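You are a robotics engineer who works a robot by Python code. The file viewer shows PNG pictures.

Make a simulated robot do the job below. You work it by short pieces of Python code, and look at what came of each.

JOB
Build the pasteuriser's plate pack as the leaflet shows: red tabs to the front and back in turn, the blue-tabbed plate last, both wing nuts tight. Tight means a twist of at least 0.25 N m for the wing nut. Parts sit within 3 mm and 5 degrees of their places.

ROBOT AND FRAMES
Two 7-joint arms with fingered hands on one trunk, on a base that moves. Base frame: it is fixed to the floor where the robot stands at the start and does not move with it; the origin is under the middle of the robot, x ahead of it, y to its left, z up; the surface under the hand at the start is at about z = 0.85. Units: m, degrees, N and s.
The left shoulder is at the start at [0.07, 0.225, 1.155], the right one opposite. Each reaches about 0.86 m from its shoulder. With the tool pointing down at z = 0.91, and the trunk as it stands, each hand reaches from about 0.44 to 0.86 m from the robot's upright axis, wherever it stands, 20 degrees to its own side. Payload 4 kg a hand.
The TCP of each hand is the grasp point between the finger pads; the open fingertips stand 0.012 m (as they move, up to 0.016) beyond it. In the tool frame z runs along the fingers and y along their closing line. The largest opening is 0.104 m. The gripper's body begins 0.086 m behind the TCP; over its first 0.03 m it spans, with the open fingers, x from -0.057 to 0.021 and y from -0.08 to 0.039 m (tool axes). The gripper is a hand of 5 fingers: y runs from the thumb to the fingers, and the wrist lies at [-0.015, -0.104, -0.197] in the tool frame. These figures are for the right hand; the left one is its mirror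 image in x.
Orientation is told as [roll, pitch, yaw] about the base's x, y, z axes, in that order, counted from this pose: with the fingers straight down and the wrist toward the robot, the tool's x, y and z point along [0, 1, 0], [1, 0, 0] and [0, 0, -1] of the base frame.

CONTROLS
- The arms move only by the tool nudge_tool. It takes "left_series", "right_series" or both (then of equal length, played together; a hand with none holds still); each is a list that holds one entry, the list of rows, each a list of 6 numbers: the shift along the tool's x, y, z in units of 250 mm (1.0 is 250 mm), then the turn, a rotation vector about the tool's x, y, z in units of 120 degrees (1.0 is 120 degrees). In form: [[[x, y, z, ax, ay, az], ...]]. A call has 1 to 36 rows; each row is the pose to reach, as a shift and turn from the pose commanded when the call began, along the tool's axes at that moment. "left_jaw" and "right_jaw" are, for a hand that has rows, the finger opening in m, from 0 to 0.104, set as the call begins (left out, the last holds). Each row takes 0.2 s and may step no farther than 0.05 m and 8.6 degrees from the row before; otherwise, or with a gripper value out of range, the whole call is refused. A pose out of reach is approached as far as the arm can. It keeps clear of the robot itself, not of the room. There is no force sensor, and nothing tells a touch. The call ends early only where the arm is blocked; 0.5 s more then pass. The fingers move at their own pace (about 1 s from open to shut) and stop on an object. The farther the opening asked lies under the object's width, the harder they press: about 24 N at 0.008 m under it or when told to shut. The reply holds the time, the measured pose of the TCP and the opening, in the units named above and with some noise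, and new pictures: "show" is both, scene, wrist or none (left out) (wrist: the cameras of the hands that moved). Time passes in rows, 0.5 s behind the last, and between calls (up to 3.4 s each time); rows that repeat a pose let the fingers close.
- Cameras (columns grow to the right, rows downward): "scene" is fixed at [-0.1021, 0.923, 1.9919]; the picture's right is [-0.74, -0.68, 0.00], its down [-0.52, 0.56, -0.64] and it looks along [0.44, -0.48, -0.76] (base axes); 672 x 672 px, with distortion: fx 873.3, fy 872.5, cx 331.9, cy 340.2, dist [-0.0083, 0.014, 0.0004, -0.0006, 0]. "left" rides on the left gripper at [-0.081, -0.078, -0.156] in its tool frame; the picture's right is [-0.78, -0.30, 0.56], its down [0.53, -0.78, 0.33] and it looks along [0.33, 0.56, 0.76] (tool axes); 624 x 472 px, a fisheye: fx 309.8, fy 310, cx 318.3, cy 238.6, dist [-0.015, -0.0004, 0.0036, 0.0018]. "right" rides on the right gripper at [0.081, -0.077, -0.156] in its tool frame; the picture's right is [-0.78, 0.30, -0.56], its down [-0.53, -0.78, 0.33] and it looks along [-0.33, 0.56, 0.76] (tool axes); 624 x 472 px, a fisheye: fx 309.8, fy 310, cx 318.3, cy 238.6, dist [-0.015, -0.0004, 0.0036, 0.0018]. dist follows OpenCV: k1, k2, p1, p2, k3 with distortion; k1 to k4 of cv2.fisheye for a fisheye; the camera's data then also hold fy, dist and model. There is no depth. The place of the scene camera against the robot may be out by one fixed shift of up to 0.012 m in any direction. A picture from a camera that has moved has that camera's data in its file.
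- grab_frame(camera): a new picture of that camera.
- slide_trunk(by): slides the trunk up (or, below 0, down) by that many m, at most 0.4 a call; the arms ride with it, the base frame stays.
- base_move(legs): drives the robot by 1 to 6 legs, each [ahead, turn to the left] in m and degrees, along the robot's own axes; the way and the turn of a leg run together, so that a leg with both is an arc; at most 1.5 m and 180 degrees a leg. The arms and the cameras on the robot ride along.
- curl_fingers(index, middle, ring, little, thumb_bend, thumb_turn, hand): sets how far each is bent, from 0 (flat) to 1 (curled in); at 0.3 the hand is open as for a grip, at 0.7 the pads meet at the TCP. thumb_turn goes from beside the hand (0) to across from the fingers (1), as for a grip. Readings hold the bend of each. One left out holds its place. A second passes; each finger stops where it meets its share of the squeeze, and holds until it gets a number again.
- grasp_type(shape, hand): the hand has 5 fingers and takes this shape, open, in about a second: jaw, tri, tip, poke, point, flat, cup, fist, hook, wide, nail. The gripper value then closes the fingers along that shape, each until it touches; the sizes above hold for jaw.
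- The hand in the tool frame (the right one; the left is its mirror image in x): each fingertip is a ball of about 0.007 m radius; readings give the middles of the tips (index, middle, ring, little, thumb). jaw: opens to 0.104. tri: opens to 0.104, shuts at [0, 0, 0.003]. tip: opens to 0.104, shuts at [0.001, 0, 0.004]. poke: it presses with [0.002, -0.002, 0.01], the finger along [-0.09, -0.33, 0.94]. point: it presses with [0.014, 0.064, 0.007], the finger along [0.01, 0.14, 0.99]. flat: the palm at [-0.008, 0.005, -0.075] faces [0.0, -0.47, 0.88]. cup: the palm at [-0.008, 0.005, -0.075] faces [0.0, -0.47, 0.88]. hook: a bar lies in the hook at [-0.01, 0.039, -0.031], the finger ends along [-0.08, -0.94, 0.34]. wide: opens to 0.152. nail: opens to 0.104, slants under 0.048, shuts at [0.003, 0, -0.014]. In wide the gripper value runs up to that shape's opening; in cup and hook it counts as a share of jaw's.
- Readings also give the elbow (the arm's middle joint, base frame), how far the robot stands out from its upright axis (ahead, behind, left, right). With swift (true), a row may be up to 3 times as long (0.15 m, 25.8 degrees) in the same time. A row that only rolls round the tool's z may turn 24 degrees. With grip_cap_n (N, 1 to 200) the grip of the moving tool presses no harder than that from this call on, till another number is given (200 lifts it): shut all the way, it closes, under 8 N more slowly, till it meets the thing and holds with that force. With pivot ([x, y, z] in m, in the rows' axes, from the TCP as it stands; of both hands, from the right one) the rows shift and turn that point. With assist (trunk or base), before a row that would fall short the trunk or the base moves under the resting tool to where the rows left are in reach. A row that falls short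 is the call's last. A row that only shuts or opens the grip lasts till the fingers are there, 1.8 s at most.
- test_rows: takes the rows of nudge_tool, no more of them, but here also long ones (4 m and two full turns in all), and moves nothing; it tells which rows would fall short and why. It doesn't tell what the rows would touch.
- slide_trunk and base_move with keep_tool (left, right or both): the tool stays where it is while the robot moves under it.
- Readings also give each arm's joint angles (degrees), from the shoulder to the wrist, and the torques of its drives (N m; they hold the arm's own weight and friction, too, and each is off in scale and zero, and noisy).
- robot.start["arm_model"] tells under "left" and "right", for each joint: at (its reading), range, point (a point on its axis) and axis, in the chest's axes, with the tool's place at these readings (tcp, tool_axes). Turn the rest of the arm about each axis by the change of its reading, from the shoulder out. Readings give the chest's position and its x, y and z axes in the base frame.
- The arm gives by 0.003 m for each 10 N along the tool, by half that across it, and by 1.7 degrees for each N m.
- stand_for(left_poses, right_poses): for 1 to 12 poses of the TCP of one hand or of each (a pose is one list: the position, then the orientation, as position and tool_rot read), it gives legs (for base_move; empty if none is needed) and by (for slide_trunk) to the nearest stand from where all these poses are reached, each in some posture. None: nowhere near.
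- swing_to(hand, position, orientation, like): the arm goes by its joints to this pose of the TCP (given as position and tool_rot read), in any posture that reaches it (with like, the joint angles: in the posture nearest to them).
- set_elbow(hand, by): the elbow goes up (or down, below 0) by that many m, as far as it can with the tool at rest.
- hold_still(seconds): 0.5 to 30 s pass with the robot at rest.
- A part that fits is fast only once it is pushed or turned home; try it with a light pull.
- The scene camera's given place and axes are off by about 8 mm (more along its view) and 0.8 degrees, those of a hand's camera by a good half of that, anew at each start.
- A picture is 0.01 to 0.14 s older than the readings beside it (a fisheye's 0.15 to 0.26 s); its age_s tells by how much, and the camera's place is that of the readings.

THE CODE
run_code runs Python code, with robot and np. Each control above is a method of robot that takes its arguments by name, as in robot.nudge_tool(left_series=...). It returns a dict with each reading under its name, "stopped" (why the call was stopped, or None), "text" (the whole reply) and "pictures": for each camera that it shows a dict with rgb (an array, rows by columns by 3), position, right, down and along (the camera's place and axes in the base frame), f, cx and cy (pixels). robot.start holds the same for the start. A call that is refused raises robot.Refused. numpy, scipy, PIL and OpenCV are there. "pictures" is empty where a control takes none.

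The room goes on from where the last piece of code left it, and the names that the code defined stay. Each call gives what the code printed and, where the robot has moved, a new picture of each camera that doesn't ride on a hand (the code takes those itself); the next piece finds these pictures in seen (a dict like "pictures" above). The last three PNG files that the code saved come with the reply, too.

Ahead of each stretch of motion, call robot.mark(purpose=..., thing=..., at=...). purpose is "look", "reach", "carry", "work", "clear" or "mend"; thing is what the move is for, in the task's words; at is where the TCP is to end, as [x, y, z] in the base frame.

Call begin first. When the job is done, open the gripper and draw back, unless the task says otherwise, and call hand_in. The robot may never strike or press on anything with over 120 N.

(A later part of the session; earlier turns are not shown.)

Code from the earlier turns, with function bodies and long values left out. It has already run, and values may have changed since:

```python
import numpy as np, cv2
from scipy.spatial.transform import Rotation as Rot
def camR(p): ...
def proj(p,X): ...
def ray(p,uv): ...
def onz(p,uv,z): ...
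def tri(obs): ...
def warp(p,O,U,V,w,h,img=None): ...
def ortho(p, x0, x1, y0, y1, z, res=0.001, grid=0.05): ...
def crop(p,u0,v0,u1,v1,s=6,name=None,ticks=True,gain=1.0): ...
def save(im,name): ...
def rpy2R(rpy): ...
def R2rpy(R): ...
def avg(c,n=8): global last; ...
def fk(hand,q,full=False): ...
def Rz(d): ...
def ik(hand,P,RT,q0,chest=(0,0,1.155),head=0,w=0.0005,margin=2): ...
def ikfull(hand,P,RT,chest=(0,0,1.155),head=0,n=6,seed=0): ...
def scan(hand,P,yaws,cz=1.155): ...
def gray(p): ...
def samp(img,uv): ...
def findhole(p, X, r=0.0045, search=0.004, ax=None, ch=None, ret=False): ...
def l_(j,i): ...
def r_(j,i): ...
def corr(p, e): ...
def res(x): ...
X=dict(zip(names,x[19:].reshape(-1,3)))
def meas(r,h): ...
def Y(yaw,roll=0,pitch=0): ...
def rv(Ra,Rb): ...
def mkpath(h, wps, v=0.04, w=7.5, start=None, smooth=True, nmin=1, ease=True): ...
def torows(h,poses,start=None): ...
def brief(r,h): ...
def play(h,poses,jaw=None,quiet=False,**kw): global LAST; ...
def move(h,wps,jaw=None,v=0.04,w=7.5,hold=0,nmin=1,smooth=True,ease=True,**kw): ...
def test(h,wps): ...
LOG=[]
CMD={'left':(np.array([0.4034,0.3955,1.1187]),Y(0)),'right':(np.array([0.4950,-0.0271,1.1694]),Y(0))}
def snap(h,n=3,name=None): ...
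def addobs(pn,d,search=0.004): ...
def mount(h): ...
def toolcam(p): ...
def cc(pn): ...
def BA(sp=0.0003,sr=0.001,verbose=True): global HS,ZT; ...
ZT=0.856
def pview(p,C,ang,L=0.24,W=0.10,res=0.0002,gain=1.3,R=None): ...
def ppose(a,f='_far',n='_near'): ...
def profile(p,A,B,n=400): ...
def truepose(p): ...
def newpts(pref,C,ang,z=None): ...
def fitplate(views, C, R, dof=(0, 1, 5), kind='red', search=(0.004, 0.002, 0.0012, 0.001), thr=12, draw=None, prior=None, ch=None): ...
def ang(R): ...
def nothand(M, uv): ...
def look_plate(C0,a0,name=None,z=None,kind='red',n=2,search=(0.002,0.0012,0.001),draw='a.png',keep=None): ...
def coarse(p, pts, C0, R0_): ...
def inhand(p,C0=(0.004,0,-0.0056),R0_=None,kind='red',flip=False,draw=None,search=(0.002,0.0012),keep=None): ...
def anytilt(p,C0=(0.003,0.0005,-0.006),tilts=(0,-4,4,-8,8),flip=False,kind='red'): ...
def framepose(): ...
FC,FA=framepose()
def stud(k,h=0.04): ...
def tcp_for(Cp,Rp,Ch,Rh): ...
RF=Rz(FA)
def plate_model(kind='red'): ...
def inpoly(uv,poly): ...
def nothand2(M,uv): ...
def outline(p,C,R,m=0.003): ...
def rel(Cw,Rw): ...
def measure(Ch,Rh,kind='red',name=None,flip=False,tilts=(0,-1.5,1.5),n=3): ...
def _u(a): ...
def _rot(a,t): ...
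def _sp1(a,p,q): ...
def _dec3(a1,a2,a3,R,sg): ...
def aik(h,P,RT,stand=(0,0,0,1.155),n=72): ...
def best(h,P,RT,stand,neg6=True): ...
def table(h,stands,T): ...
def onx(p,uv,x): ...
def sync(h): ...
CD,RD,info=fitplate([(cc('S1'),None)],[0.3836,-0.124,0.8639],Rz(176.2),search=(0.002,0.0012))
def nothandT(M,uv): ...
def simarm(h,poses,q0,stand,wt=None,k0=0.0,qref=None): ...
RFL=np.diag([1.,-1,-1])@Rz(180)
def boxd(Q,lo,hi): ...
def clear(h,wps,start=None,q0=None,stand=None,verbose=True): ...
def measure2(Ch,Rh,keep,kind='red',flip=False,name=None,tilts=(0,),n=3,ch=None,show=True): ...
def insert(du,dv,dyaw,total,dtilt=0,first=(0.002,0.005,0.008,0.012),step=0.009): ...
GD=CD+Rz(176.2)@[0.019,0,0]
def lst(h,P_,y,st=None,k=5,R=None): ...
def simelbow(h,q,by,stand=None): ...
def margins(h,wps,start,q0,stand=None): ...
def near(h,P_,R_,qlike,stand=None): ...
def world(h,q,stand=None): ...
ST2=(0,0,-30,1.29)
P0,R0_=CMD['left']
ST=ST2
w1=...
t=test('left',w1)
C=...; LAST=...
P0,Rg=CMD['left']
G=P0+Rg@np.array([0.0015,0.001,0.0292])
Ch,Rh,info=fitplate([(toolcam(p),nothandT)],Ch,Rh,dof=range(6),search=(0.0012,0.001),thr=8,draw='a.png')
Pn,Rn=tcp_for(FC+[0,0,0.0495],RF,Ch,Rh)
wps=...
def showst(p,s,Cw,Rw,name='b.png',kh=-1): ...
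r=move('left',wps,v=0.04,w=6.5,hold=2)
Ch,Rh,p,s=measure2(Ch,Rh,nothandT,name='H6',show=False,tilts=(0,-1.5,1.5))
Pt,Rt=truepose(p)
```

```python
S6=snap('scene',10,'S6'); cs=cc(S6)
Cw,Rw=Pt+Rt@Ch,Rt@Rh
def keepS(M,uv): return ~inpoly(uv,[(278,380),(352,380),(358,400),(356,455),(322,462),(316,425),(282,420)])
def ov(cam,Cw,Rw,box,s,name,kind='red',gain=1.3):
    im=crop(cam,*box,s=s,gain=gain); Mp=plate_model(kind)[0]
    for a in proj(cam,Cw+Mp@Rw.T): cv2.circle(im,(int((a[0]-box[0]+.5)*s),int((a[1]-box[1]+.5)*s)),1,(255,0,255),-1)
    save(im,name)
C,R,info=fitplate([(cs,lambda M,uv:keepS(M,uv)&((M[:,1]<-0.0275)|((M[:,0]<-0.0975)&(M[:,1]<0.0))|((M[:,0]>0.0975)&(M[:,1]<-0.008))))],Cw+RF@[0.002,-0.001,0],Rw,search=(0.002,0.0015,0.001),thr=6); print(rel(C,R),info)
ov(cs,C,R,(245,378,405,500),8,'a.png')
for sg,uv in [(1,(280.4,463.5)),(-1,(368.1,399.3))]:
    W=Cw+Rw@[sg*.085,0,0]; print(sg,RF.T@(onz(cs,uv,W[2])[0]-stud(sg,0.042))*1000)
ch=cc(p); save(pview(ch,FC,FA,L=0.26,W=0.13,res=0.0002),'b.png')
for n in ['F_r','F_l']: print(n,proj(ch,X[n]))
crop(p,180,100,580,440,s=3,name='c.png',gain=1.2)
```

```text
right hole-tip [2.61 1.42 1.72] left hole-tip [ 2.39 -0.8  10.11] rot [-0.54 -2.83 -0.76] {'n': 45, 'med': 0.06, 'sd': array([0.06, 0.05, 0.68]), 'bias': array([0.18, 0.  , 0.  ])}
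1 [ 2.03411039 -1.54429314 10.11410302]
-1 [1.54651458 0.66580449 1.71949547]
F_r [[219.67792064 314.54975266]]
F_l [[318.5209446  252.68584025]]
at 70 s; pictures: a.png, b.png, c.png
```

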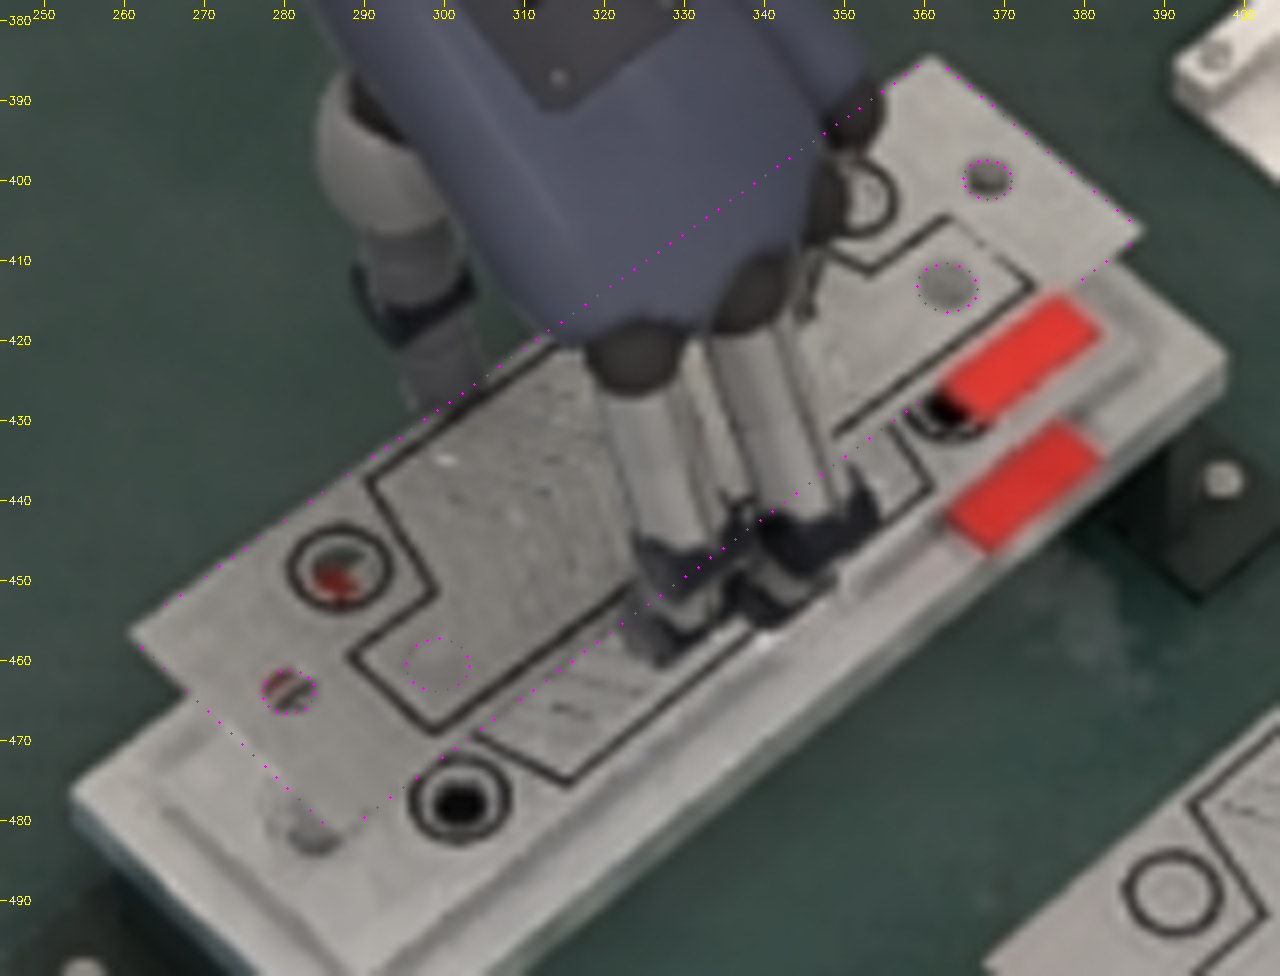

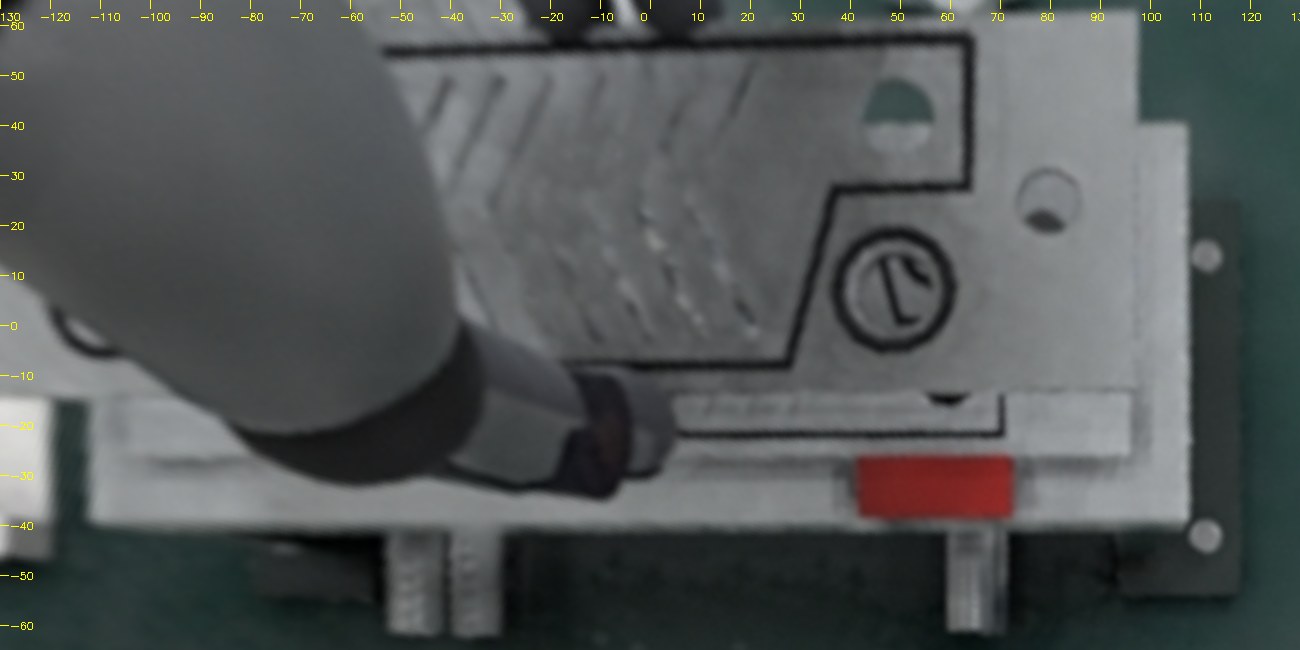

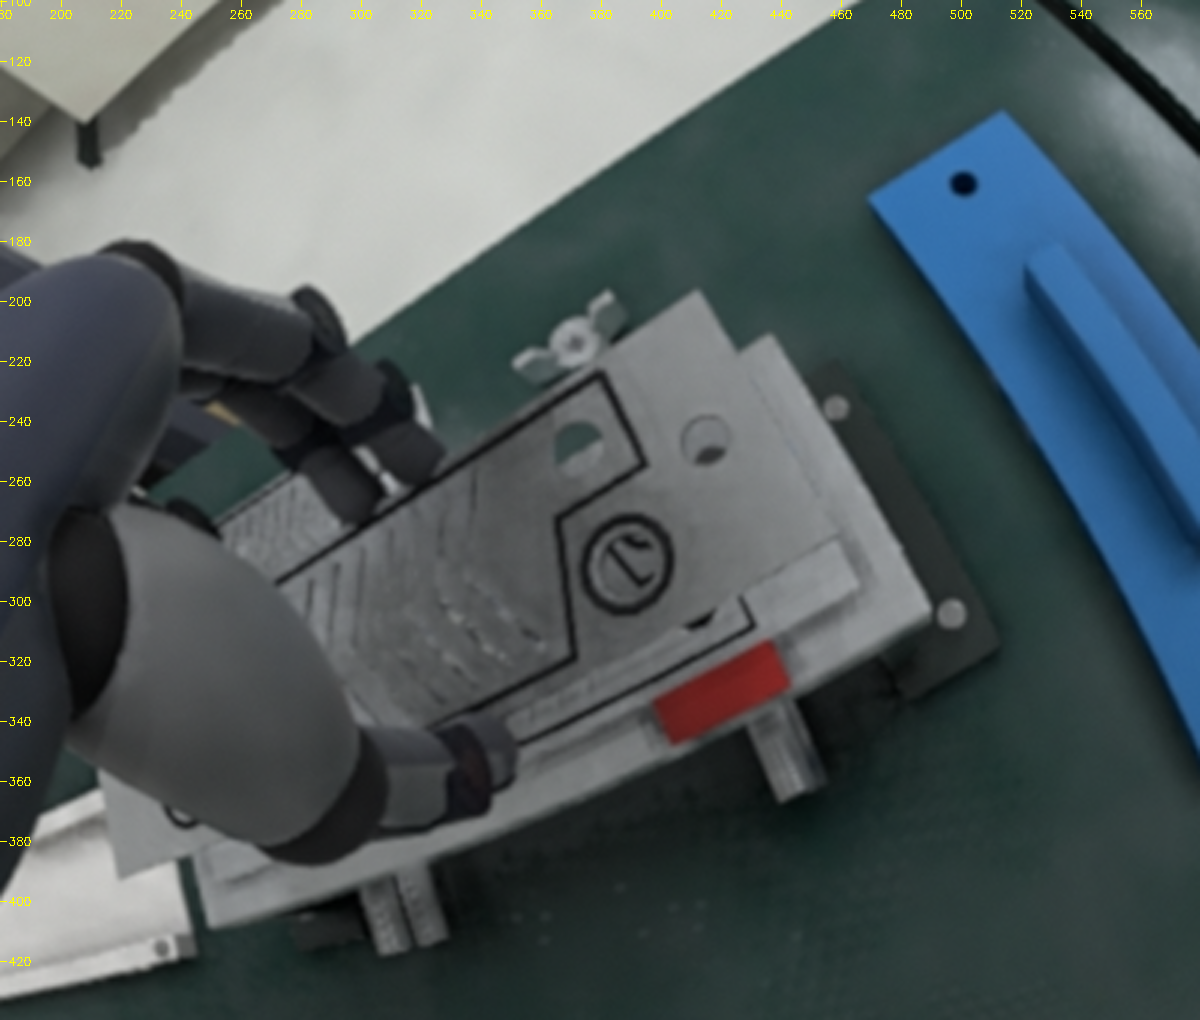

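```python
_pm=plate_model
def plate_model(kind='red'):
    Mp,Mn,Mk=_pm(kind)
    if kind in('red','blue'):
        P_=[];N_=[]
        for v,u0,u1 in [(0.0242,-0.068,0.070),(-0.0242,-0.042,0.044)]:
            for u in np.arange(u0,u1,0.004):
                for s in(1,-1): P_.append([u,v+s*0.00075,0.001]); N_.append([0,-s,0])
        Mp=np.vstack([Mp,P_]); Mn=np.vstack([Mn,N_]); Mk=np.r_[Mk,np.full(len(P_),3)]
    return Mp,Mn,Mk
src=open('lib7.py').read(); src=src[src.index('def fitplate'):src.index('def ang(')].replace('np.zeros(len(dof)+3)','np.zeros(len(dof)+4)'); exec(src)
def shiftcam(p,d):
    q=dict(p); q['position']=p['position']+np.array(d); return q
ch2=shiftcam(ch,RF@[0.0023,-0.0003,0])
kS=lambda M,uv:keepS(M,uv)&((M[:,1]<-0.0275)|(M[:,2]>0)|((M[:,0]<-0.0975)&(M[:,1]<0.02))|((M[:,0]>0.0975)&(M[:,1]<-0.008)))
C0=Cw+RF@[0.0023,-0.0003,0]
for vs in [[(ch2,nothandT)],[(ch2,nothandT),(cs,kS)]]:
    C,R,info=fitplate(vs,C0,Rw,dof=range(6),search=(0.0012,0.001,0.001),thr=6,draw='a.png'); print(rel(C,R),info)
```

```text
right hole-tip [2.35 0.84 1.99] left hole-tip [ 2.12  0.04 10.83] rot [-0.3  -2.98 -0.28] {'n': 113, 'med': 0.17, 'sd': array([0.24, 0.08, 0.51, 4.31, 8.16, 2.61]), 'bias': array([ 0.14, -0.44,  0.01, -0.09])}
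right hole-tip [2.42 1.01 1.8 ] left hole-tip [ 2.15 -0.26 11.22] rot [-0.13 -3.18 -0.43] {'n': 212, 'med': 0.12, 'sd': array([0.03, 0.04, 0.06, 0.75, 2.28, 0.62]), 'bias': array([ 0.13, -0.49,  0.03, -0.14])}
at 70 s; pictures: a.png
```

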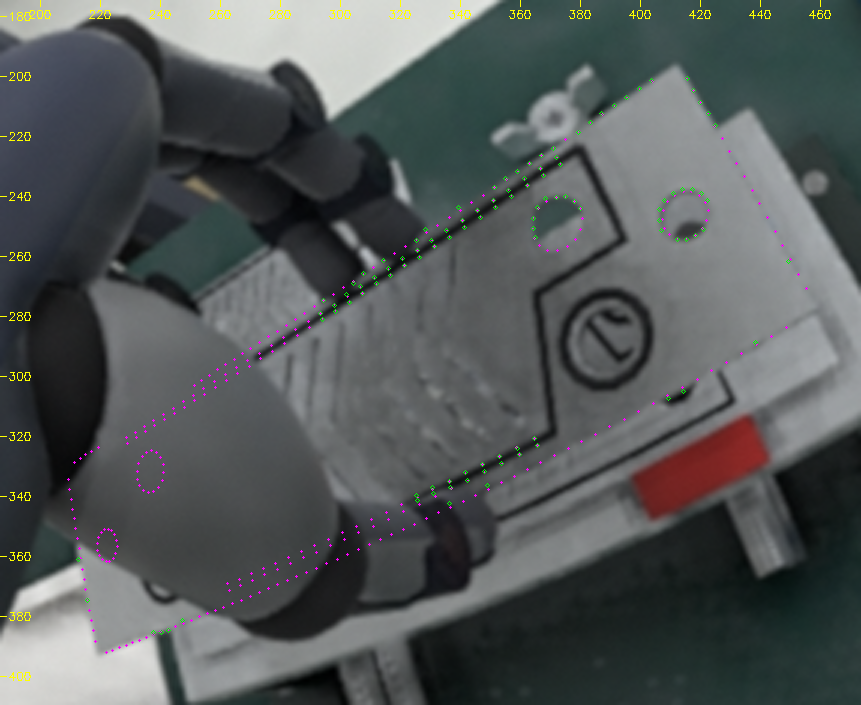

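```python
def correct(Cw,Rw,Ct,Rt_):
    # the commanded pose that takes a held part from (Cw,Rw) to (Ct,Rt_)
    P0,R0_=CMD['left']; D=Rt_@Rw.T; return np.array(Ct)+D@(P0-Cw),D@R0_
Pn,Rn=correct(C,R,FC+[0,0,0.0475],RF); print(Pn-CMD['left'][0],R2rpy(Rn))
r=move('left',[(Pn,Rn)],v=0.005,w=1.6,hold=2)
Ch,Rh,p,s=measure2(Ch,Rh,nothandT,name='H7',show=False,tilts=(0,-1.5)); Pt,Rt=truepose(p)
ch2=shiftcam(cc(p),RF@[0.0023,-0.0003,0]); cs=cc(s)
C,R,info=fitplate([(ch2,nothandT),(cs,kS)],Pt+Rt@Ch+RF@[0.0023,-0.0003,0],Rt@Rh,dof=range(6),search=(0.0015,0.001,0.001),thr=6); print(rel(C,R),info)
p2=dict(p); p2['position']=p['position']+RF@[0.0023,-0.0003,0]; showst(p2,s,C,R,kh=1)
```

```text
[ 0.00011244 -0.00205755 -0.00201478] [  3.1265176   -0.26446432 177.65847012]
left t 71.1 pos [0.3879 0.4207 0.9623] rot [3.4, -0.3, 177.7] err mm [-0.1 -0.1  0.4] deg [-0.27  0.05  0.04] gap 0.0449 stopped None
   q [37.7, 112.2, -82.8, 103.4, 113.3, -81.3, -171.3] tq [-0.35, 16.25, 6.13, -0.55, 0.29, -0.99, -0.19] elbow [0.2723, 0.4638, 1.3735]
   bend [0.52, 0.52, 1.0, 1.0, 0.54, 1.0] tips [[-0.009, 0.0302, 0.0036], [0.008, 0.0315, 0.0047], [0.0247, -0.0042, -0.0661], [0.0375, -0.0048, -0.071], [-0.0002, -0.0341, 0.0034]]
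in hand [20.14 -0.96  6.09] change [-0.52 -0.66 -0.02] [-0.71 -0.24 -0.82] {'n': 103, 'med': 0.15, 'sd': array([0.08, 0.2 , 0.44, 7.27, 3.63, 2.29]), 'bias': array([ 0.25, -0.36, -0.03, -0.08])}
by picture: right hole-tip [-1.8  -1.79  5.51] left hole-tip [-1.83  0.76  3.74] rot [0.07 0.6  0.86]
by reading: right hole-tip [-2.29 -1.7   6.01] left hole-tip [-2.32  0.96  4.05] rot [0.1  0.66 0.9 ]
right hole-tip [ 0.41 -2.2   6.31] left hole-tip [0.38 0.15 4.12] rot [0.04 0.74 0.79] {'n': 216, 'med': 0.18, 'sd': array([0.05, 0.07, 0.1 , 1.5 , 3.47, 0.99]), 'bias': array([ 0.27, -0.34, -0.11, -0.13])}
at 71 s; pictures: scene, a.png, b.png
```

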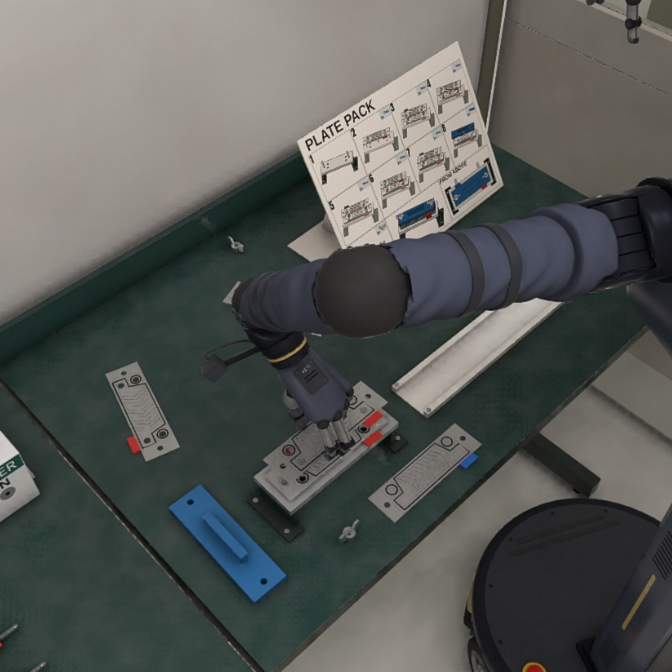

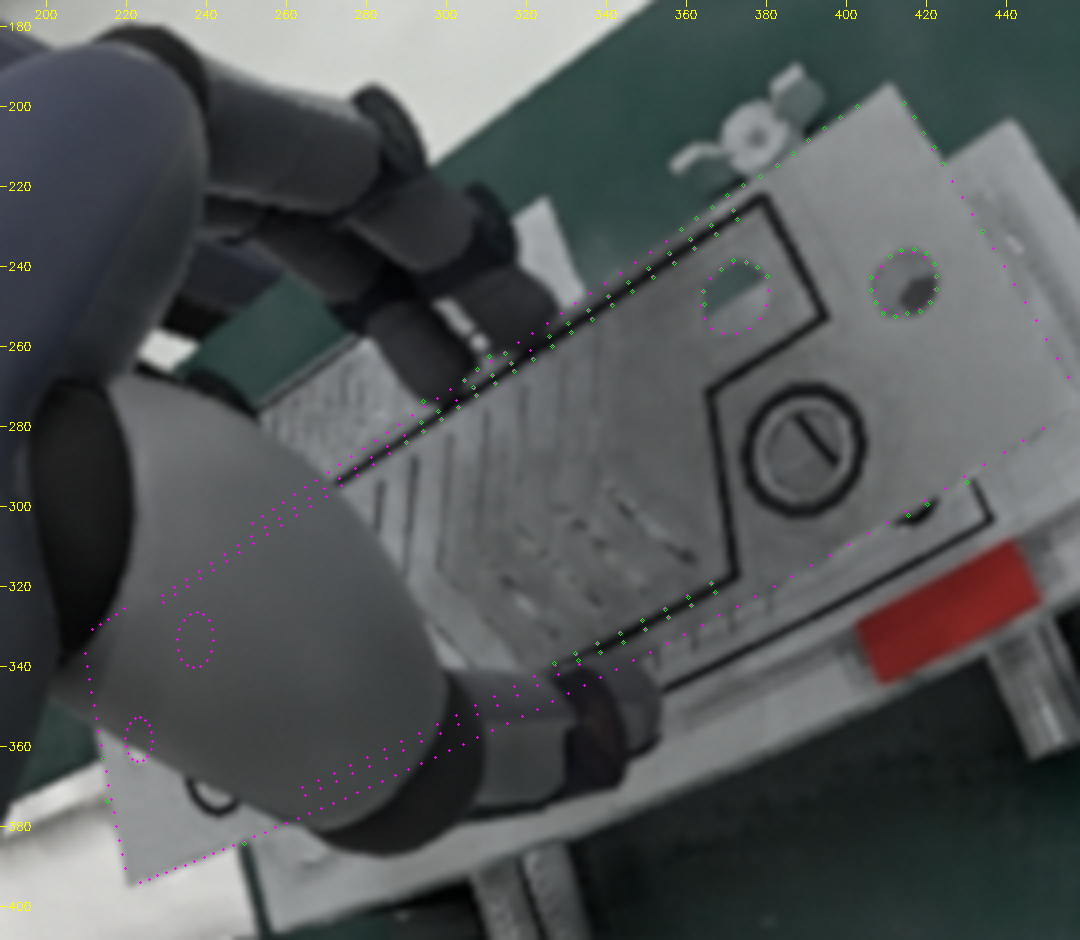

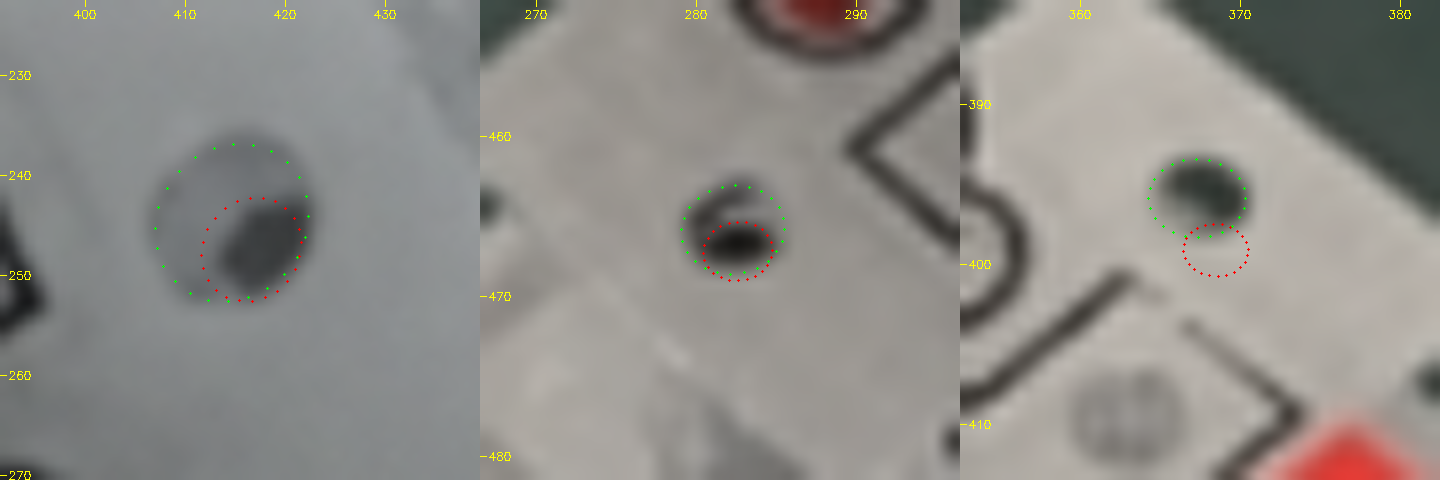

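```python
Pn,Rn=correct(C,R,FC+[0,0,0.0472],RF); print(Pn-CMD['left'][0],R2rpy(Rn))
ps=[(Pn-[0,0,d],Rn) for d in (0,0.001,0.004,0.007,0.011,0.019,0.027,0.035,0.038)]
t=robot.test_rows(left_series=[torows('left',ps)])['text']; print(t)
if t.startswith('every'):
    robot.mark(purpose='carry',thing='third red-tabbed plate',at=[float(a) for a in ps[-1][0]])
    r=play('left',ps)
    Ch,Rh,p,s=measure2(Ch,Rh,nothandT,name='H8',show=False,tilts=(0,-1.5,1.5))
    save(np.hstack([crop(p,330,160,500,360,s=3,gain=1.3),crop(s,245,385,405,505,s=5,gain=1.3)]),'b.png')
```

```text
[-0.00081022 -0.00037627  0.00021748] [  2.38938072  -0.20853636 176.87229588]
every row is in reach
left fingertips at the last pose, as now bent (base frame): [[0.357, 0.431, 0.92], [0.355, 0.414, 0.92], [0.39, 0.398, 0.991], [0.39, 0.387, 0.996], [0.421, 0.419, 0.921]]
left t 73.2 pos [0.3874 0.4218 0.9246] rot [2.6, -0.3, 177.2] err mm [0.2 1.4 0.5] deg [-0.21  0.1   0.33] gap 0.0449 stopped None
   q [36.2, 107.5, -85.8, 101.0, 111.5, -76.7, -170.6] tq [-0.52, 17.53, 6.14, 0.09, 0.22, -0.84, -0.12] elbow [0.293, 0.4623, 1.356]
   bend [0.52, 0.52, 1.0, 1.0, 0.54, 1.0] tips [[-0.009, 0.0302, 0.0036], [0.0071, 0.0295, 0.0049], [0.0247, -0.0042, -0.0661], [0.0375, -0.0048, -0.071], [-0.0003, -0.0341, 0.0028]]
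in hand [19.98 -1.06  6.54] change [-0.16 -0.1   0.44] [-0.36 -0.91 -0.09] {'n': 133, 'med': 0.15, 'sd': array([0.08, 0.26, 0.6 , 7.64, 4.63, 2.08]), 'bias': array([ 0.21, -0.34,  0.23, -0.06])}
by picture: right hole-tip [ -1.97   0.07 -35.03] left hole-tip [ -2.     1.44 -32.05] rot [ 0.54 -1.    0.47]
by reading: right hole-tip [ -1.03  -0.4  -34.96] left hole-tip [ -1.06   0.97 -31.85] rot [ 0.48 -1.04  0.47]
at 73 s; pictures: scene, a.png, b.png
```

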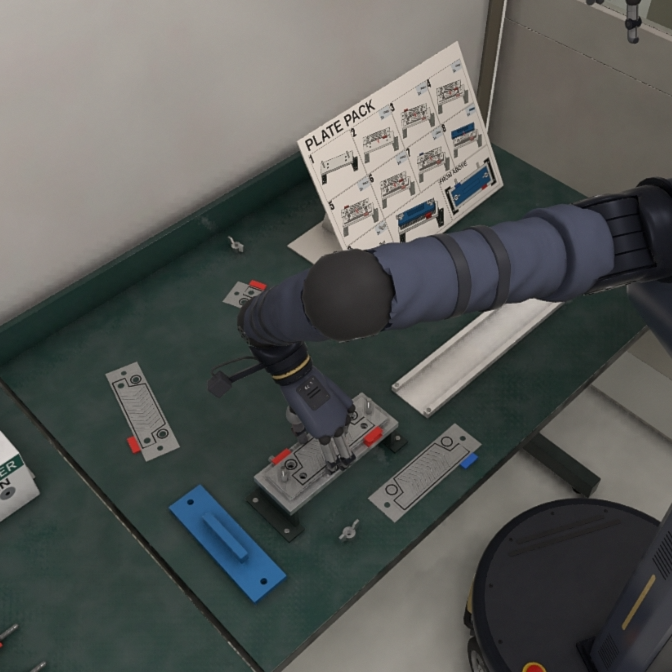

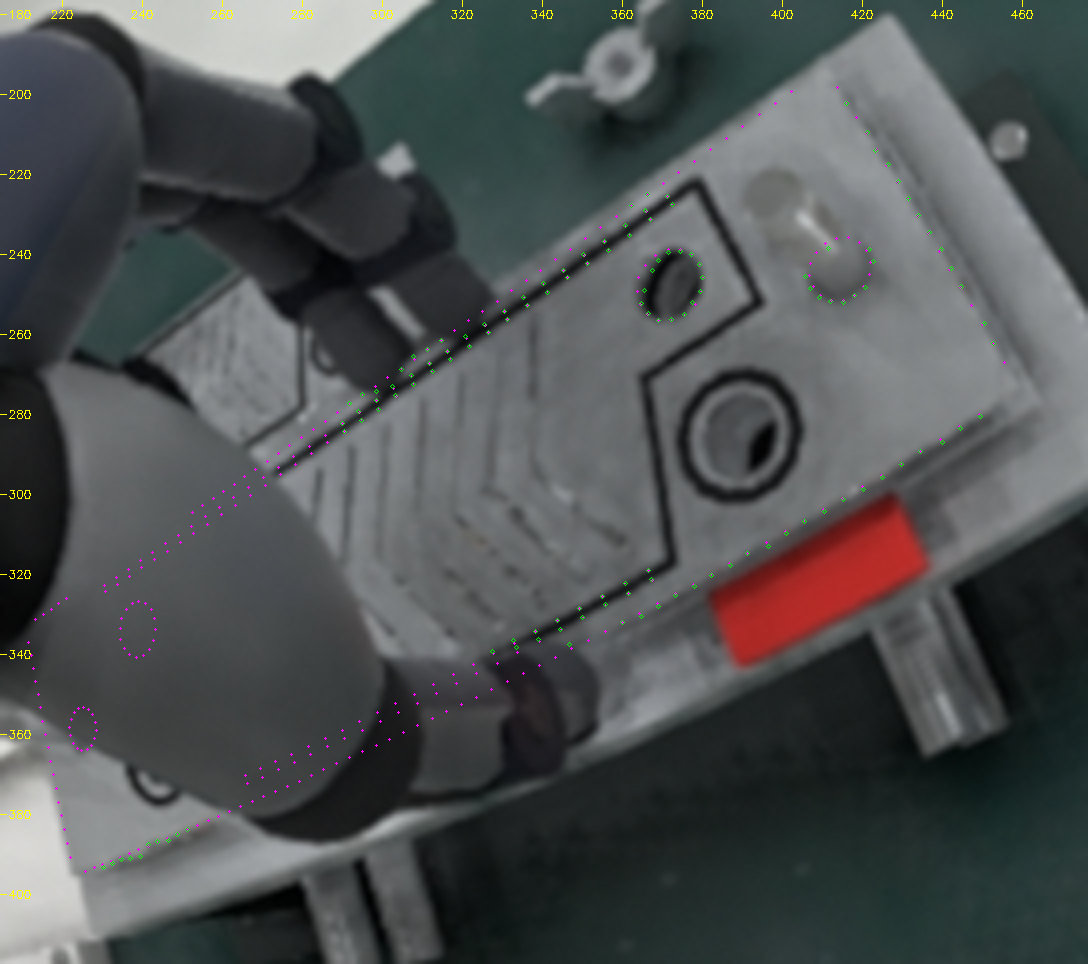

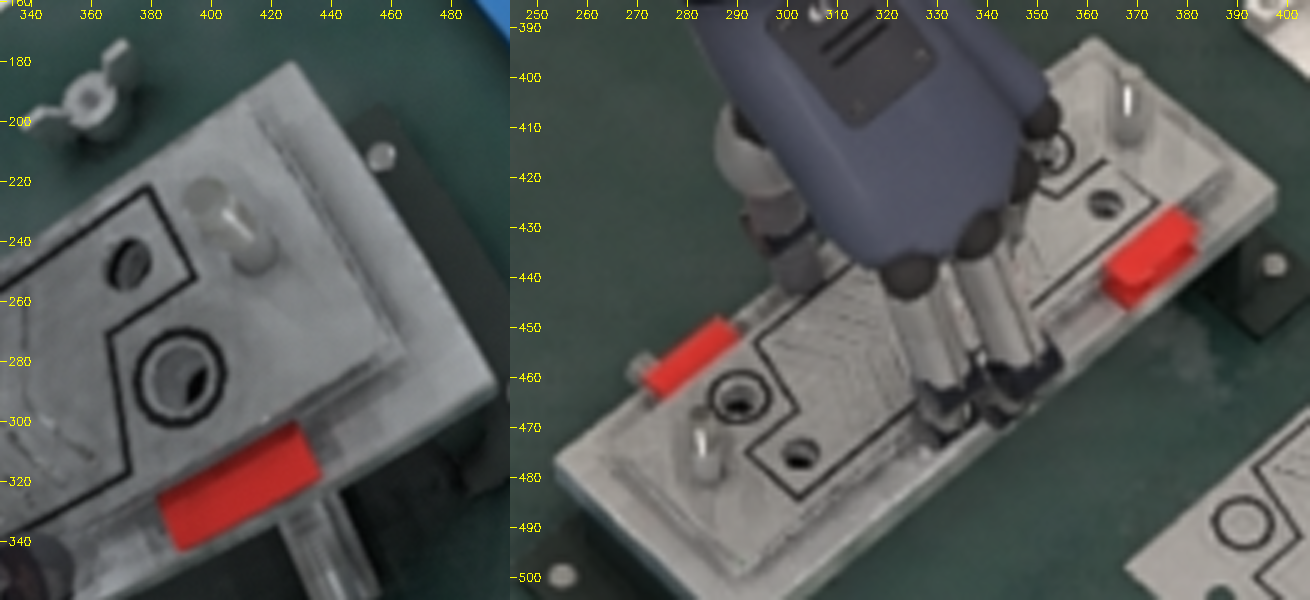

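```python
CA,RA,info=fitplate([(cc(s),None)],[0.6901,0.5217,ZT],Rz(-19.2),search=(0.002,0.0012)); print(CA,ang(RA),info)
CC,RC,info=fitplate([(cc('S5'),None)],[0.6824,0.216,ZT],Rz(196.9),search=(0.002,0.0012)); print(CC,ang(RC),info)
CF,RFb,info=fitplate([(cc(s),None)],[0.2765,0.3032,ZT],Rz(86.2),search=(0.002,0.0012),kind='blue'); print(CF,ang(RFb),info)
P0,R0_=CMD['left']
def chain(q,start,legs,stand=None):
    for nm,w in legs:
        m,j,s_,qq,e=margins('left',w,start,q,stand); print(nm,'step',round(s_),end=' '); q=clear('left',w,start=start,q0=q,stand=stand); start=(np.array(w[-1][0],float),w[-1][1])
    return q
wA=[(P0+[0,0,0.05],R0_),((0.44,0.45,1.0),Y(-140)),((0.52,0.48,1.0),Y(-60)),((0.63,0.51,0.95),Y(20)),(CA+[0,0,0.035],Y(70.8)),(CA+[0,0,-0.008],Y(70.8))]
wAb=[(CA+[0,0,0.05],Y(70.8)),((0.62,0.50,0.975),Y(52)),((0.46,0.425,0.995),Y(8)),((0.39,0.403,0.98),Y(-3.8)),((0.388,0.403,0.92),Y(-3.8))]
wC=[((0.388,0.403,0.965),Y(-3.8)),((0.52,0.34,0.98),Y(40)),((0.66,0.23,0.92),Y(95)),(CC+[0,0,0.035],Y(106.9)),(CC+[0,0,-0.008],Y(106.9))]
wCb=[(CC+[0,0,0.05],Y(106.9)),((0.62,0.27,0.975),Y(80)),((0.47,0.38,0.995),Y(15)),((0.39,0.403,0.98),Y(-3.8)),((0.388,0.403,0.92),Y(-3.8))]
q=chain(LAST['left_joint angles'],CMD['left'],[('A',wA),('Ab',wAb),('C',wC),('Cb',wCb)])
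```

```text
[0.69004244 0.52168805 0.85159677] -19.219895445860903 {'n': 329, 'med': 0.08, 'sd': array([0.03, 0.02, 0.29]), 'bias': array([ 0.1 ,  0.02,  0.22, -0.4 ])}
[0.68249023 0.21582252 0.85159677] -163.08784552981882 {'n': 328, 'med': 0.11, 'sd': array([0.05, 0.03, 0.61]), 'bias': array([ 0.28,  0.27,  0.17, -0.72])}
[0.2765843  0.30332152 0.85159677] 86.183107161621 {'n': 297, 'med': 0.07, 'sd': array([0.01, 0.03, 0.25]), 'bias': array([ 0.06, -0.01,  0.  , -0.36])}
A step 10 clear {'frame': np.float64(0.168), 'bench': np.float64(0.206), 'leaflet': np.float64(0.268)} margin 0.0 joint 5 min q4 58 end q [-66. 127. -21.  58. 133. -15.  94.] elbow [0.466 0.299 1.352]
Ab step 16 clear {'frame': np.float64(0.145), 'bench': np.float64(0.199), 'leaflet': np.float64(0.272)} margin 0.0 joint 1 min q4 59 end q [-66. 125. -60. 124. 123.  77.  15.] elbow [0.456 0.318 1.353]
C step 29 clear {'frame': np.float64(0.093), 'bench': np.float64(0.176), 'leaflet': np.float64(0.02)} margin 0.0 joint 2 min q4 65 end q [-66. 147.   6.  65. 126. -60. 148.] elbow [0.489 0.183 1.385]
Cb step 10 clear {'frame': np.float64(0.145), 'bench': np.float64(0.202), 'leaflet': np.float64(0.02)} margin 0.0 joint 1 min q4 65 end q [  33.  123. -116.  124.  -61.  -29.  162.] elbow [0.234 0.457 1.422]
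at 73 s; pictures: none, as the robot has not moved
```

```python
HA=CA+[0,0,0.075]
qa=clear('left',[(P0+[0,0,0.06],Y(-180))])
o=aik('left',HA,Y(70.8),ST); o=o[(o[:,5]<0)&(o[:,7]>10)&(o[:,10]<1.25)]
for a in o[::2]:
    print(a[:8].round(0).astype(int).tolist(),a[8:].round(2))
    pp=np.array([world('left',qa+(a[:7]-qa)*t)[0] for t in np.linspace(0,1,21)]); print('    swing: min z',pp[:,2].min().round(3),'x',pp[:,0].min().round(2),pp[:,0].max().round(2),'y',pp[:,1].min().round(2),pp[:,1].max().round(2))
    q=a[:7]; st=(HA,Y(70.8)); out=[]
    for nm,w in [('A',wA[-1:]),('Ab',wAb),('C',wC),('Cb',wCb)]:
        m,j,s_,q,e=margins('left',w,st,q); st=(np.array(w[-1][0],float),w[-1][1]); out.append(f'{nm} m{m:.0f} j{j} s{s_:.0f} e{e.round(2)}')
    print('    ',' | '.join(out),q.round(0))
```

```text
clear {'frame': np.float64(0.168), 'bench': np.float64(0.226), 'leaflet': np.float64(0.333)} margin 3.1 joint 7 min q4 103 end q [  38.  115.  -80.  106.  113.  -83. -166.] elbow [0.266 0.462 1.387]
[82, 30, 117, 64, -102, -30, 12, 30] [0.5  0.18 1.24]
    swing: min z 0.927 x 0.39 0.79 y 0.35 0.77
     A m26 j3 s4 e[0.48 0.2  1.18] | Ab m14 j4 s24 e[0.49 0.26 1.29] | C m4 j3 s6 e[0.48 0.04 1.25] | Cb m5 j3 s6 e[0.47 0.3  1.33] [ 105.   51.  123.  124.  -54.  -83. -161.]
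[77, 28, 111, 64, -93, -36, 11, 36] [0.5  0.17 1.22]
    swing: min z 0.927 x 0.39 0.8 y 0.35 0.74
     A m32 j3 s4 e[0.48 0.2  1.16] | Ab m7 j6 s16 e[0.49 0.22 1.22] | C m0 j3 s7 e[0.48 0.05 1.26] | Cb m1 j3 s6 e[0.48 0.27 1.3 ] [  96.   47.  126.  124.  -51.  -88. -156.]
[72, 26, 104, 64, -84, -41, 11, 43] [0.49 0.17 1.19]
    swing: min z 0.927 x 0.39 0.8 y 0.34 0.7
     A m38 j3 s4 e[0.47 0.19 1.15] | Ab m0 j6 s14 e[0.48 0.19 1.16] | C m0 j3 s9 e[0.48 0.05 1.26] | Cb m1 j3 s6 e[0.48 0.27 1.3 ] [  96.   47.  126.  124.  -51.  -88. -156.]
[66, 25, 98, 64, -77, -46, 12, 48] [0.48 0.17 1.17]
    swing: min z 0.927 x 0.39 0.81 y 0.34 0.67
     A m44 j3 s4 e[0.46 0.19 1.13] | Ab m0 j6 s13 e[0.47 0.18 1.15] | C m0 j3 s9 e[0.48 0.05 1.26] | Cb m1 j3 s6 e[0.48 0.27 1.3 ] [  96.   47.  126.  124.  -51.  -88. -156.]
[60, 25, 92, 64, -70, -52, 14, 48] [0.47 0.17 1.15]
    swing: min z 0.927 x 0.39 0.81 y 0.34 0.63
     A m48 j2 s4 e[0.45 0.19 1.11] | Ab m0 j6 s12 e[0.47 0.17 1.14] | C m0 j3 s10 e[0.48 0.05 1.26] | Cb m1 j3 s6 e[0.48 0.27 1.3 ] [  96.   47.  126.  124.  -51.  -88. -156.]
[55, 25, 86, 64, -63, -57, 17, 48] [0.46 0.18 1.12]
    swing: min z 0.927 x 0.39 0.82 y 0.34 0.6
     A m48 j2 s4 e[0.44 0.2  1.1 ] | Ab m0 j6 s10 e[0.43 0.15 1.08] | C m0 j3 s14 e[0.48 0.05 1.26] | Cb m1 j3 s6 e[0.48 0.27 1.3 ] [  96.   47.  126.  124.  -51.  -88. -156.]
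[49, 26, 80, 64, -56, -61, 20, 49] [0.44 0.19 1.1 ]
    swing: min z 0.927 x 0.39 0.82 y 0.34 0.58
     A m49 j2 s4 e[0.43 0.21 1.08] | Ab m0 j6 s9 e[0.24 0.16 0.97] | C m0 j6 s7 e[0.4  0.04 1.08] | Cb m0 j6 s9 e[0.18 0.18 0.96] [   0.    0.   97.  124.   36. -107.  -55.]
[44, 27, 73, 64, -49, -66, 24, 49] [0.43 0.2  1.09]
    swing: min z 0.927 x 0.39 0.82 y 0.34 0.55
     A m49 j4 s4 e[0.41 0.22 1.07] | Ab m0 j6 s11 e[0.19 0.17 0.96] | C m0 j6 s7 e[0.4  0.04 1.08] | Cb m0 j6 s8 e[0.18 0.18 0.96] [  -0.   -0.   97.  124.   36. -106.  -55.]
[38, 29, 67, 64, -43, -69, 28, 46] [0.42 0.22 1.07]
    swing: min z 0.927 x 0.39 0.82 y 0.35 0.53
     A m48 j6 s4 e[0.4  0.23 1.06] | Ab m0 j6 s8 e[0.18 0.18 0.96] | C m1 j6 s7 e[0.4  0.05 1.07] | Cb m0 j6 s8 e[0.18 0.18 0.96] [  -0.   -0.   97.  124.   37. -106.  -54.]
[33, 31, 61, 64, -36, -73, 32, 42] [0.4  0.24 1.06]
    swing: min z 0.927 x 0.39 0.81 y 0.35 0.52
     A m45 j6 s4 e[0.39 0.25 1.06] | Ab m0 j6 s8 e[0.17 0.18 0.96] | C m2 j6 s7 e[0.4  0.05 1.07] | Cb m0 j6 s8 e[0.18 0.18 0.96] [  -1.   -0.   97.  124.   37. -106.  -54.]
[28, 33, 56, 64, -29, -76, 37, 39] [0.39 0.26 1.06]
    swing: min z 0.927 x 0.39 0.8 y 0.36 0.52
     A m42 j6 s4 e[0.38 0.26 1.05] | Ab m5 j6 s8 e[0.13 0.2  0.96] | C m7 j6 s7 e[0.39 0.06 1.06] | Cb m0 j6 s7 e[0.17 0.18 0.96] [  -3.   -0.   96.  124.   38. -105.  -52.]
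[23, 37, 50, 64, -21, -78, 42, 37] [0.37 0.29 1.06]
    swing: min z 0.927 x 0.39 0.79 y 0.36 0.52
     A m40 j6 s4 e[0.37 0.28 1.05] | Ab m12 j6 s8 e[0.09 0.23 0.98] | C m9 j4 s6 e[0.39 0.08 1.05] | Cb m6 j6 s7 e[0.12 0.21 0.97] [-11.  -1.  90. 124.  44. -99. -45.]
[18, 40, 44, 64, -14, -80, 47, 35] [0.36 0.31 1.06]
    swing: min z 0.927 x 0.39 0.77 y 0.37 0.52
     A m38 j6 s4 e[0.36 0.3  1.06] | Ab m14 j4 s8 e[0.06 0.25 0.99] | C m8 j6 s6 e[0.39 0.1  1.05] | Cb m5 j6 s6 e[0.08 0.23 0.98] [-20.  -0.  85. 124.  49. -92. -39.]
[13, 44, 39, 64, -6, -81, 53, 34] [0.35 0.33 1.07]
    swing: min z 0.927 x 0.39 0.75 y 0.38 0.52
     A m37 j6 s4 e[0.35 0.32 1.06] | Ab m14 j4 s8 e[0.03 0.28 1.02] | C m3 j6 s6 e[0.39 0.12 1.04] | Cb m0 j6 s6 e[0.05 0.26 1.  ] [-28.   1.  80. 124.  53. -85. -33.]
[9, 48, 33, 64, 1, -81, 58, 34] [0.34 0.35 1.08]
    swing: min z 0.927 x 0.39 0.74 y 0.39 0.52
     A m37 j6 s4 e[0.35 0.34 1.07] | Ab m14 j4 s8 e[0.01 0.31 1.04] | C m0 j6 s6 e[0.39 0.13 1.04] | Cb m0 j6 s6 e[0.05 0.26 1.  ] [-29.   1.  80. 124.  53. -85. -33.]
[5, 52, 28, 64, 9, -80, 64, 35] [0.34 0.37 1.1 ]
    swing: min z 0.927 x 0.39 0.72 y 0.4 0.52
     A m37 j6 s4 e[0.34 0.35 1.08] | Ab m13 j1 s8 e[-0.01  0.33  1.07] | C m0 j6 s6 e[0.39 0.14 1.04] | Cb m0 j6 s7 e[0.05 0.26 1.  ] [-29.   1.  80. 124.  53. -85. -33.]
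[1, 57, 22, 64, 16, -79, 69, 36] [0.33 0.39 1.12]
    swing: min z 0.927 x 0.39 0.71 y 0.41 0.52
     A m38 j6 s4 e[0.34 0.37 1.1 ] | Ab m6 j1 s8 e[-0.02  0.36  1.11] | C m0 j6 s7 e[0.39 0.14 1.04] | Cb m0 j6 s7 e[0.05 0.26 1.  ] [-29.   1.  79. 124.  53. -85. -33.]
[-2, 62, 16, 64, 23, -77, 74, 38] [0.33 0.41 1.14]
    swing: min z 0.927 x 0.39 0.7 y 0.42 0.52
     A m40 j6 s4 e[0.34 0.38 1.11] | Ab m0 j1 s10 e[-0.02  0.38  1.13] | C m0 j6 s7 e[0.39 0.17 1.04] | Cb m0 j6 s7 e[0.05 0.26 1.  ] [-30.   1.  79. 124.  54. -84. -33.]
[-5, 67, 10, 64, 31, -75, 79, 40] [0.33 0.42 1.16]
    swing: min z 0.927 x 0.39 0.69 y 0.42 0.52
     A m42 j6 s4 e[0.35 0.39 1.12] | Ab m0 j1 s13 e[-0.02  0.38  1.13] | C m0 j6 s7 e[0.39 0.17 1.04] | Cb m0 j6 s7 e[0.05 0.26 1.  ] [-30.   1.  79. 124.  54. -84. -32.]
[-6, 72, 3, 64, 38, -72, 84, 43] [0.34 0.43 1.19]
    swing: min z 0.927 x 0.39 0.69 y 0.42 0.52
     A m45 j6 s4 e[0.35 0.4  1.14] | Ab m0 j1 s19 e[-0.02  0.38  1.13] | C m0 j6 s7 e[0.39 0.17 1.04] | Cb m0 j6 s7 e[0.05 0.26 1.  ] [-30.   1.  79. 124.  54. -84. -32.]
[-6, 77, -6, 64, 45, -68, 88, 47] [0.34 0.43 1.21]
    swing: min z 0.927 x 0.39 0.69 y 0.42 0.52
     A m48 j6 s4 e[0.35 0.4  1.15] | Ab m0 j1 s38 e[-0.02  0.38  1.13] | C m0 j6 s7 e[0.39 0.17 1.04] | Cb m0 j6 s7 e[0.05 0.26 1.  ] [-30.   1.  79. 124.  54. -84. -32.]
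[1, 82, -21, 64, 51, -64, 92, 51] [0.35 0.43 1.24]
    swing: min z 0.927 x 0.39 0.69 y 0.42 0.52
     A m49 j4 s4 e[0.36 0.4  1.17] | Ab m7 j2 s14 e[0.12 0.47 1.38] | C m5 j6 s7 e[0.45 0.27 1.14] | Cb m3 j6 s6 e[0.11 0.47 1.37] [  66.  135. -127.  124.  -16.  -11.  102.]
at 73 s; pictures: none, as the robot has not moved
```

```python
HA=CA+[0,0,0.07]; qA=near('left',HA,Y(70.8),[20,39,46,64,-17,-79,45])[:7]; print(qA.round(0))
for t in np.linspace(0,1,11):
    p_,R_,e=world('left',qa+(qA-qa)*t); print(p_.round(3),'tool z',R_[:,2].round(2),'cam',(p_+R_@[-0.081,-0.078,-0.156]).round(2),'elbow',e.round(2))
```

```text
[ 20.  38.  46.  63. -17. -78.  46.]
[0.387 0.42  0.984] tool z [-0. -0. -1.] cam [0.47 0.5  1.14] elbow [0.27 0.46 1.39]
[0.491 0.42  0.988] tool z [ 0.24  0.25 -0.94] cam [0.52 0.46 1.17] elbow [0.3  0.46 1.36]
[0.587 0.404 1.009] tool z [ 0.45  0.44 -0.78] cam [0.55 0.42 1.2 ] elbow [0.33 0.45 1.33]
[0.664 0.384 1.042] tool z [ 0.54  0.59 -0.6 ] cam [0.56 0.38 1.21] elbow [0.35 0.44 1.3 ]
[0.72  0.371 1.077] tool z [ 0.49  0.72 -0.49] cam [0.58 0.34 1.2 ] elbow [0.37 0.42 1.26]
[0.755 0.373 1.103] tool z [ 0.35  0.79 -0.5 ] cam [0.6  0.3  1.19] elbow [0.38 0.41 1.23]
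[0.774 0.389 1.112] tool z [ 0.17  0.76 -0.62] cam [0.64 0.28 1.19] elbow [0.39 0.39 1.19]
[0.778 0.417 1.099] tool z [ 0.02  0.62 -0.78] cam [0.68 0.27 1.18] elbow [0.39 0.37 1.16]
[0.768 0.453 1.062] tool z [-0.05  0.4  -0.92] cam [0.72 0.3  1.17] elbow [0.39 0.35 1.12]
[0.74  0.491 1.002] tool z [-0.05  0.16 -0.99] cam [0.75 0.35 1.14] elbow [0.38 0.32 1.09]
[0.69  0.522 0.922] tool z [ 0.  0. -1.] cam [0.74 0.42 1.08] elbow [0.37 0.3  1.06]
at 73 s; pictures: none, as the robot has not moved
```

```python
P0,R0_=CMD['left']
robot.mark(purpose='clear',thing='third red-tabbed plate',at=[float(a) for a in P0+[0,0,0.06]])
r=move('left',[(P0+[0,0,0.018],R0_),(P0+[0,0,0.06],Y(-178))],v=0.02,jaw=0.074,grip_cap_n=200)
robot.mark(purpose='reach',thing='fourth red-tabbed plate',at=[float(CA[0]),float(CA[1]),0.845])
r=robot.grasp_type(shape='nail',hand='left'); LAST=r; LOG.append(r)
r=robot.swing_to(hand='left',position=[float(a) for a in HA],orientation=[0,0,70.8],like=[float(a) for a in qA]); LAST=r; LOG.append(r)
CMD['left']=(HA.copy(),Y(70.8)); brief(r,'left')
s=snap('scene',3); crop(s,245,385,405,515,s=6,name='b.png',gain=1.3)
C,R,info=fitplate([(cc(s),None)],CA,RA,search=(0.002,0.0012)); print(C,ang(R),info)
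p=snap('left',2); crop(p,180,100,580,440,s=3,name='a.png',gain=1.2)
```

```text
left t 74.3 pos [0.3871 0.4203 0.9849] rot [0.1, -0.2, -178.1] err mm [-0.1 -0.1  0.8] deg [-0.11  0.2  -0.1 ] gap 0.0756 stopped None
   q [37.4, 114.8, -79.9, 105.5, 114.3, -83.5, -165.5] tq [-0.45, 15.77, 6.19, -0.81, 0.25, -0.88, -0.18] elbow [0.266, 0.4602, 1.3881]
   bend [0.42, 0.42, 0.99, 0.99, 0.41, 0.99] tips [[-0.0093, 0.0424, 0.0041], [0.0077, 0.0425, 0.0038], [0.0255, -0.0068, -0.061], [0.0352, -0.0084, -0.0658], [0.0007, -0.0463, 0.0031]]
left t 80.4 pos [0.6903 0.5217 0.9221] rot [0.0, 0.2, 70.8] err mm [0.3 0.  0.5] deg [-0.19  0.07  0.  ] gap 0.0973 stopped None
   q [19.8, 38.6, 46.2, 63.1, -16.7, -78.7, 45.8] tq [4.69, 20.66, 1.97, 10.1, -0.2, 0.36, -0.14] elbow [0.3631, 0.2986, 1.0626]
   bend [0.31, 0.93, 0.95, 0.96, 0.3, 0.97] tips [[-0.0002, 0.057, 0.0022], [0.0088, -0.0043, -0.0465], [0.0256, -0.0066, -0.056], [0.036, -0.0081, -0.0626], [-0.0004, -0.0586, 0.0024]]
[0.68999864 0.52169566 0.85159677] -19.235445361692847 {'n': 262, 'med': 0.09, 'sd': array([0.05, 0.02, 0.41]), 'bias': array([ 0.09,  0.  ,  0.18, -0.38])}
at 81 s; pictures: scene, b.png, a.png
```

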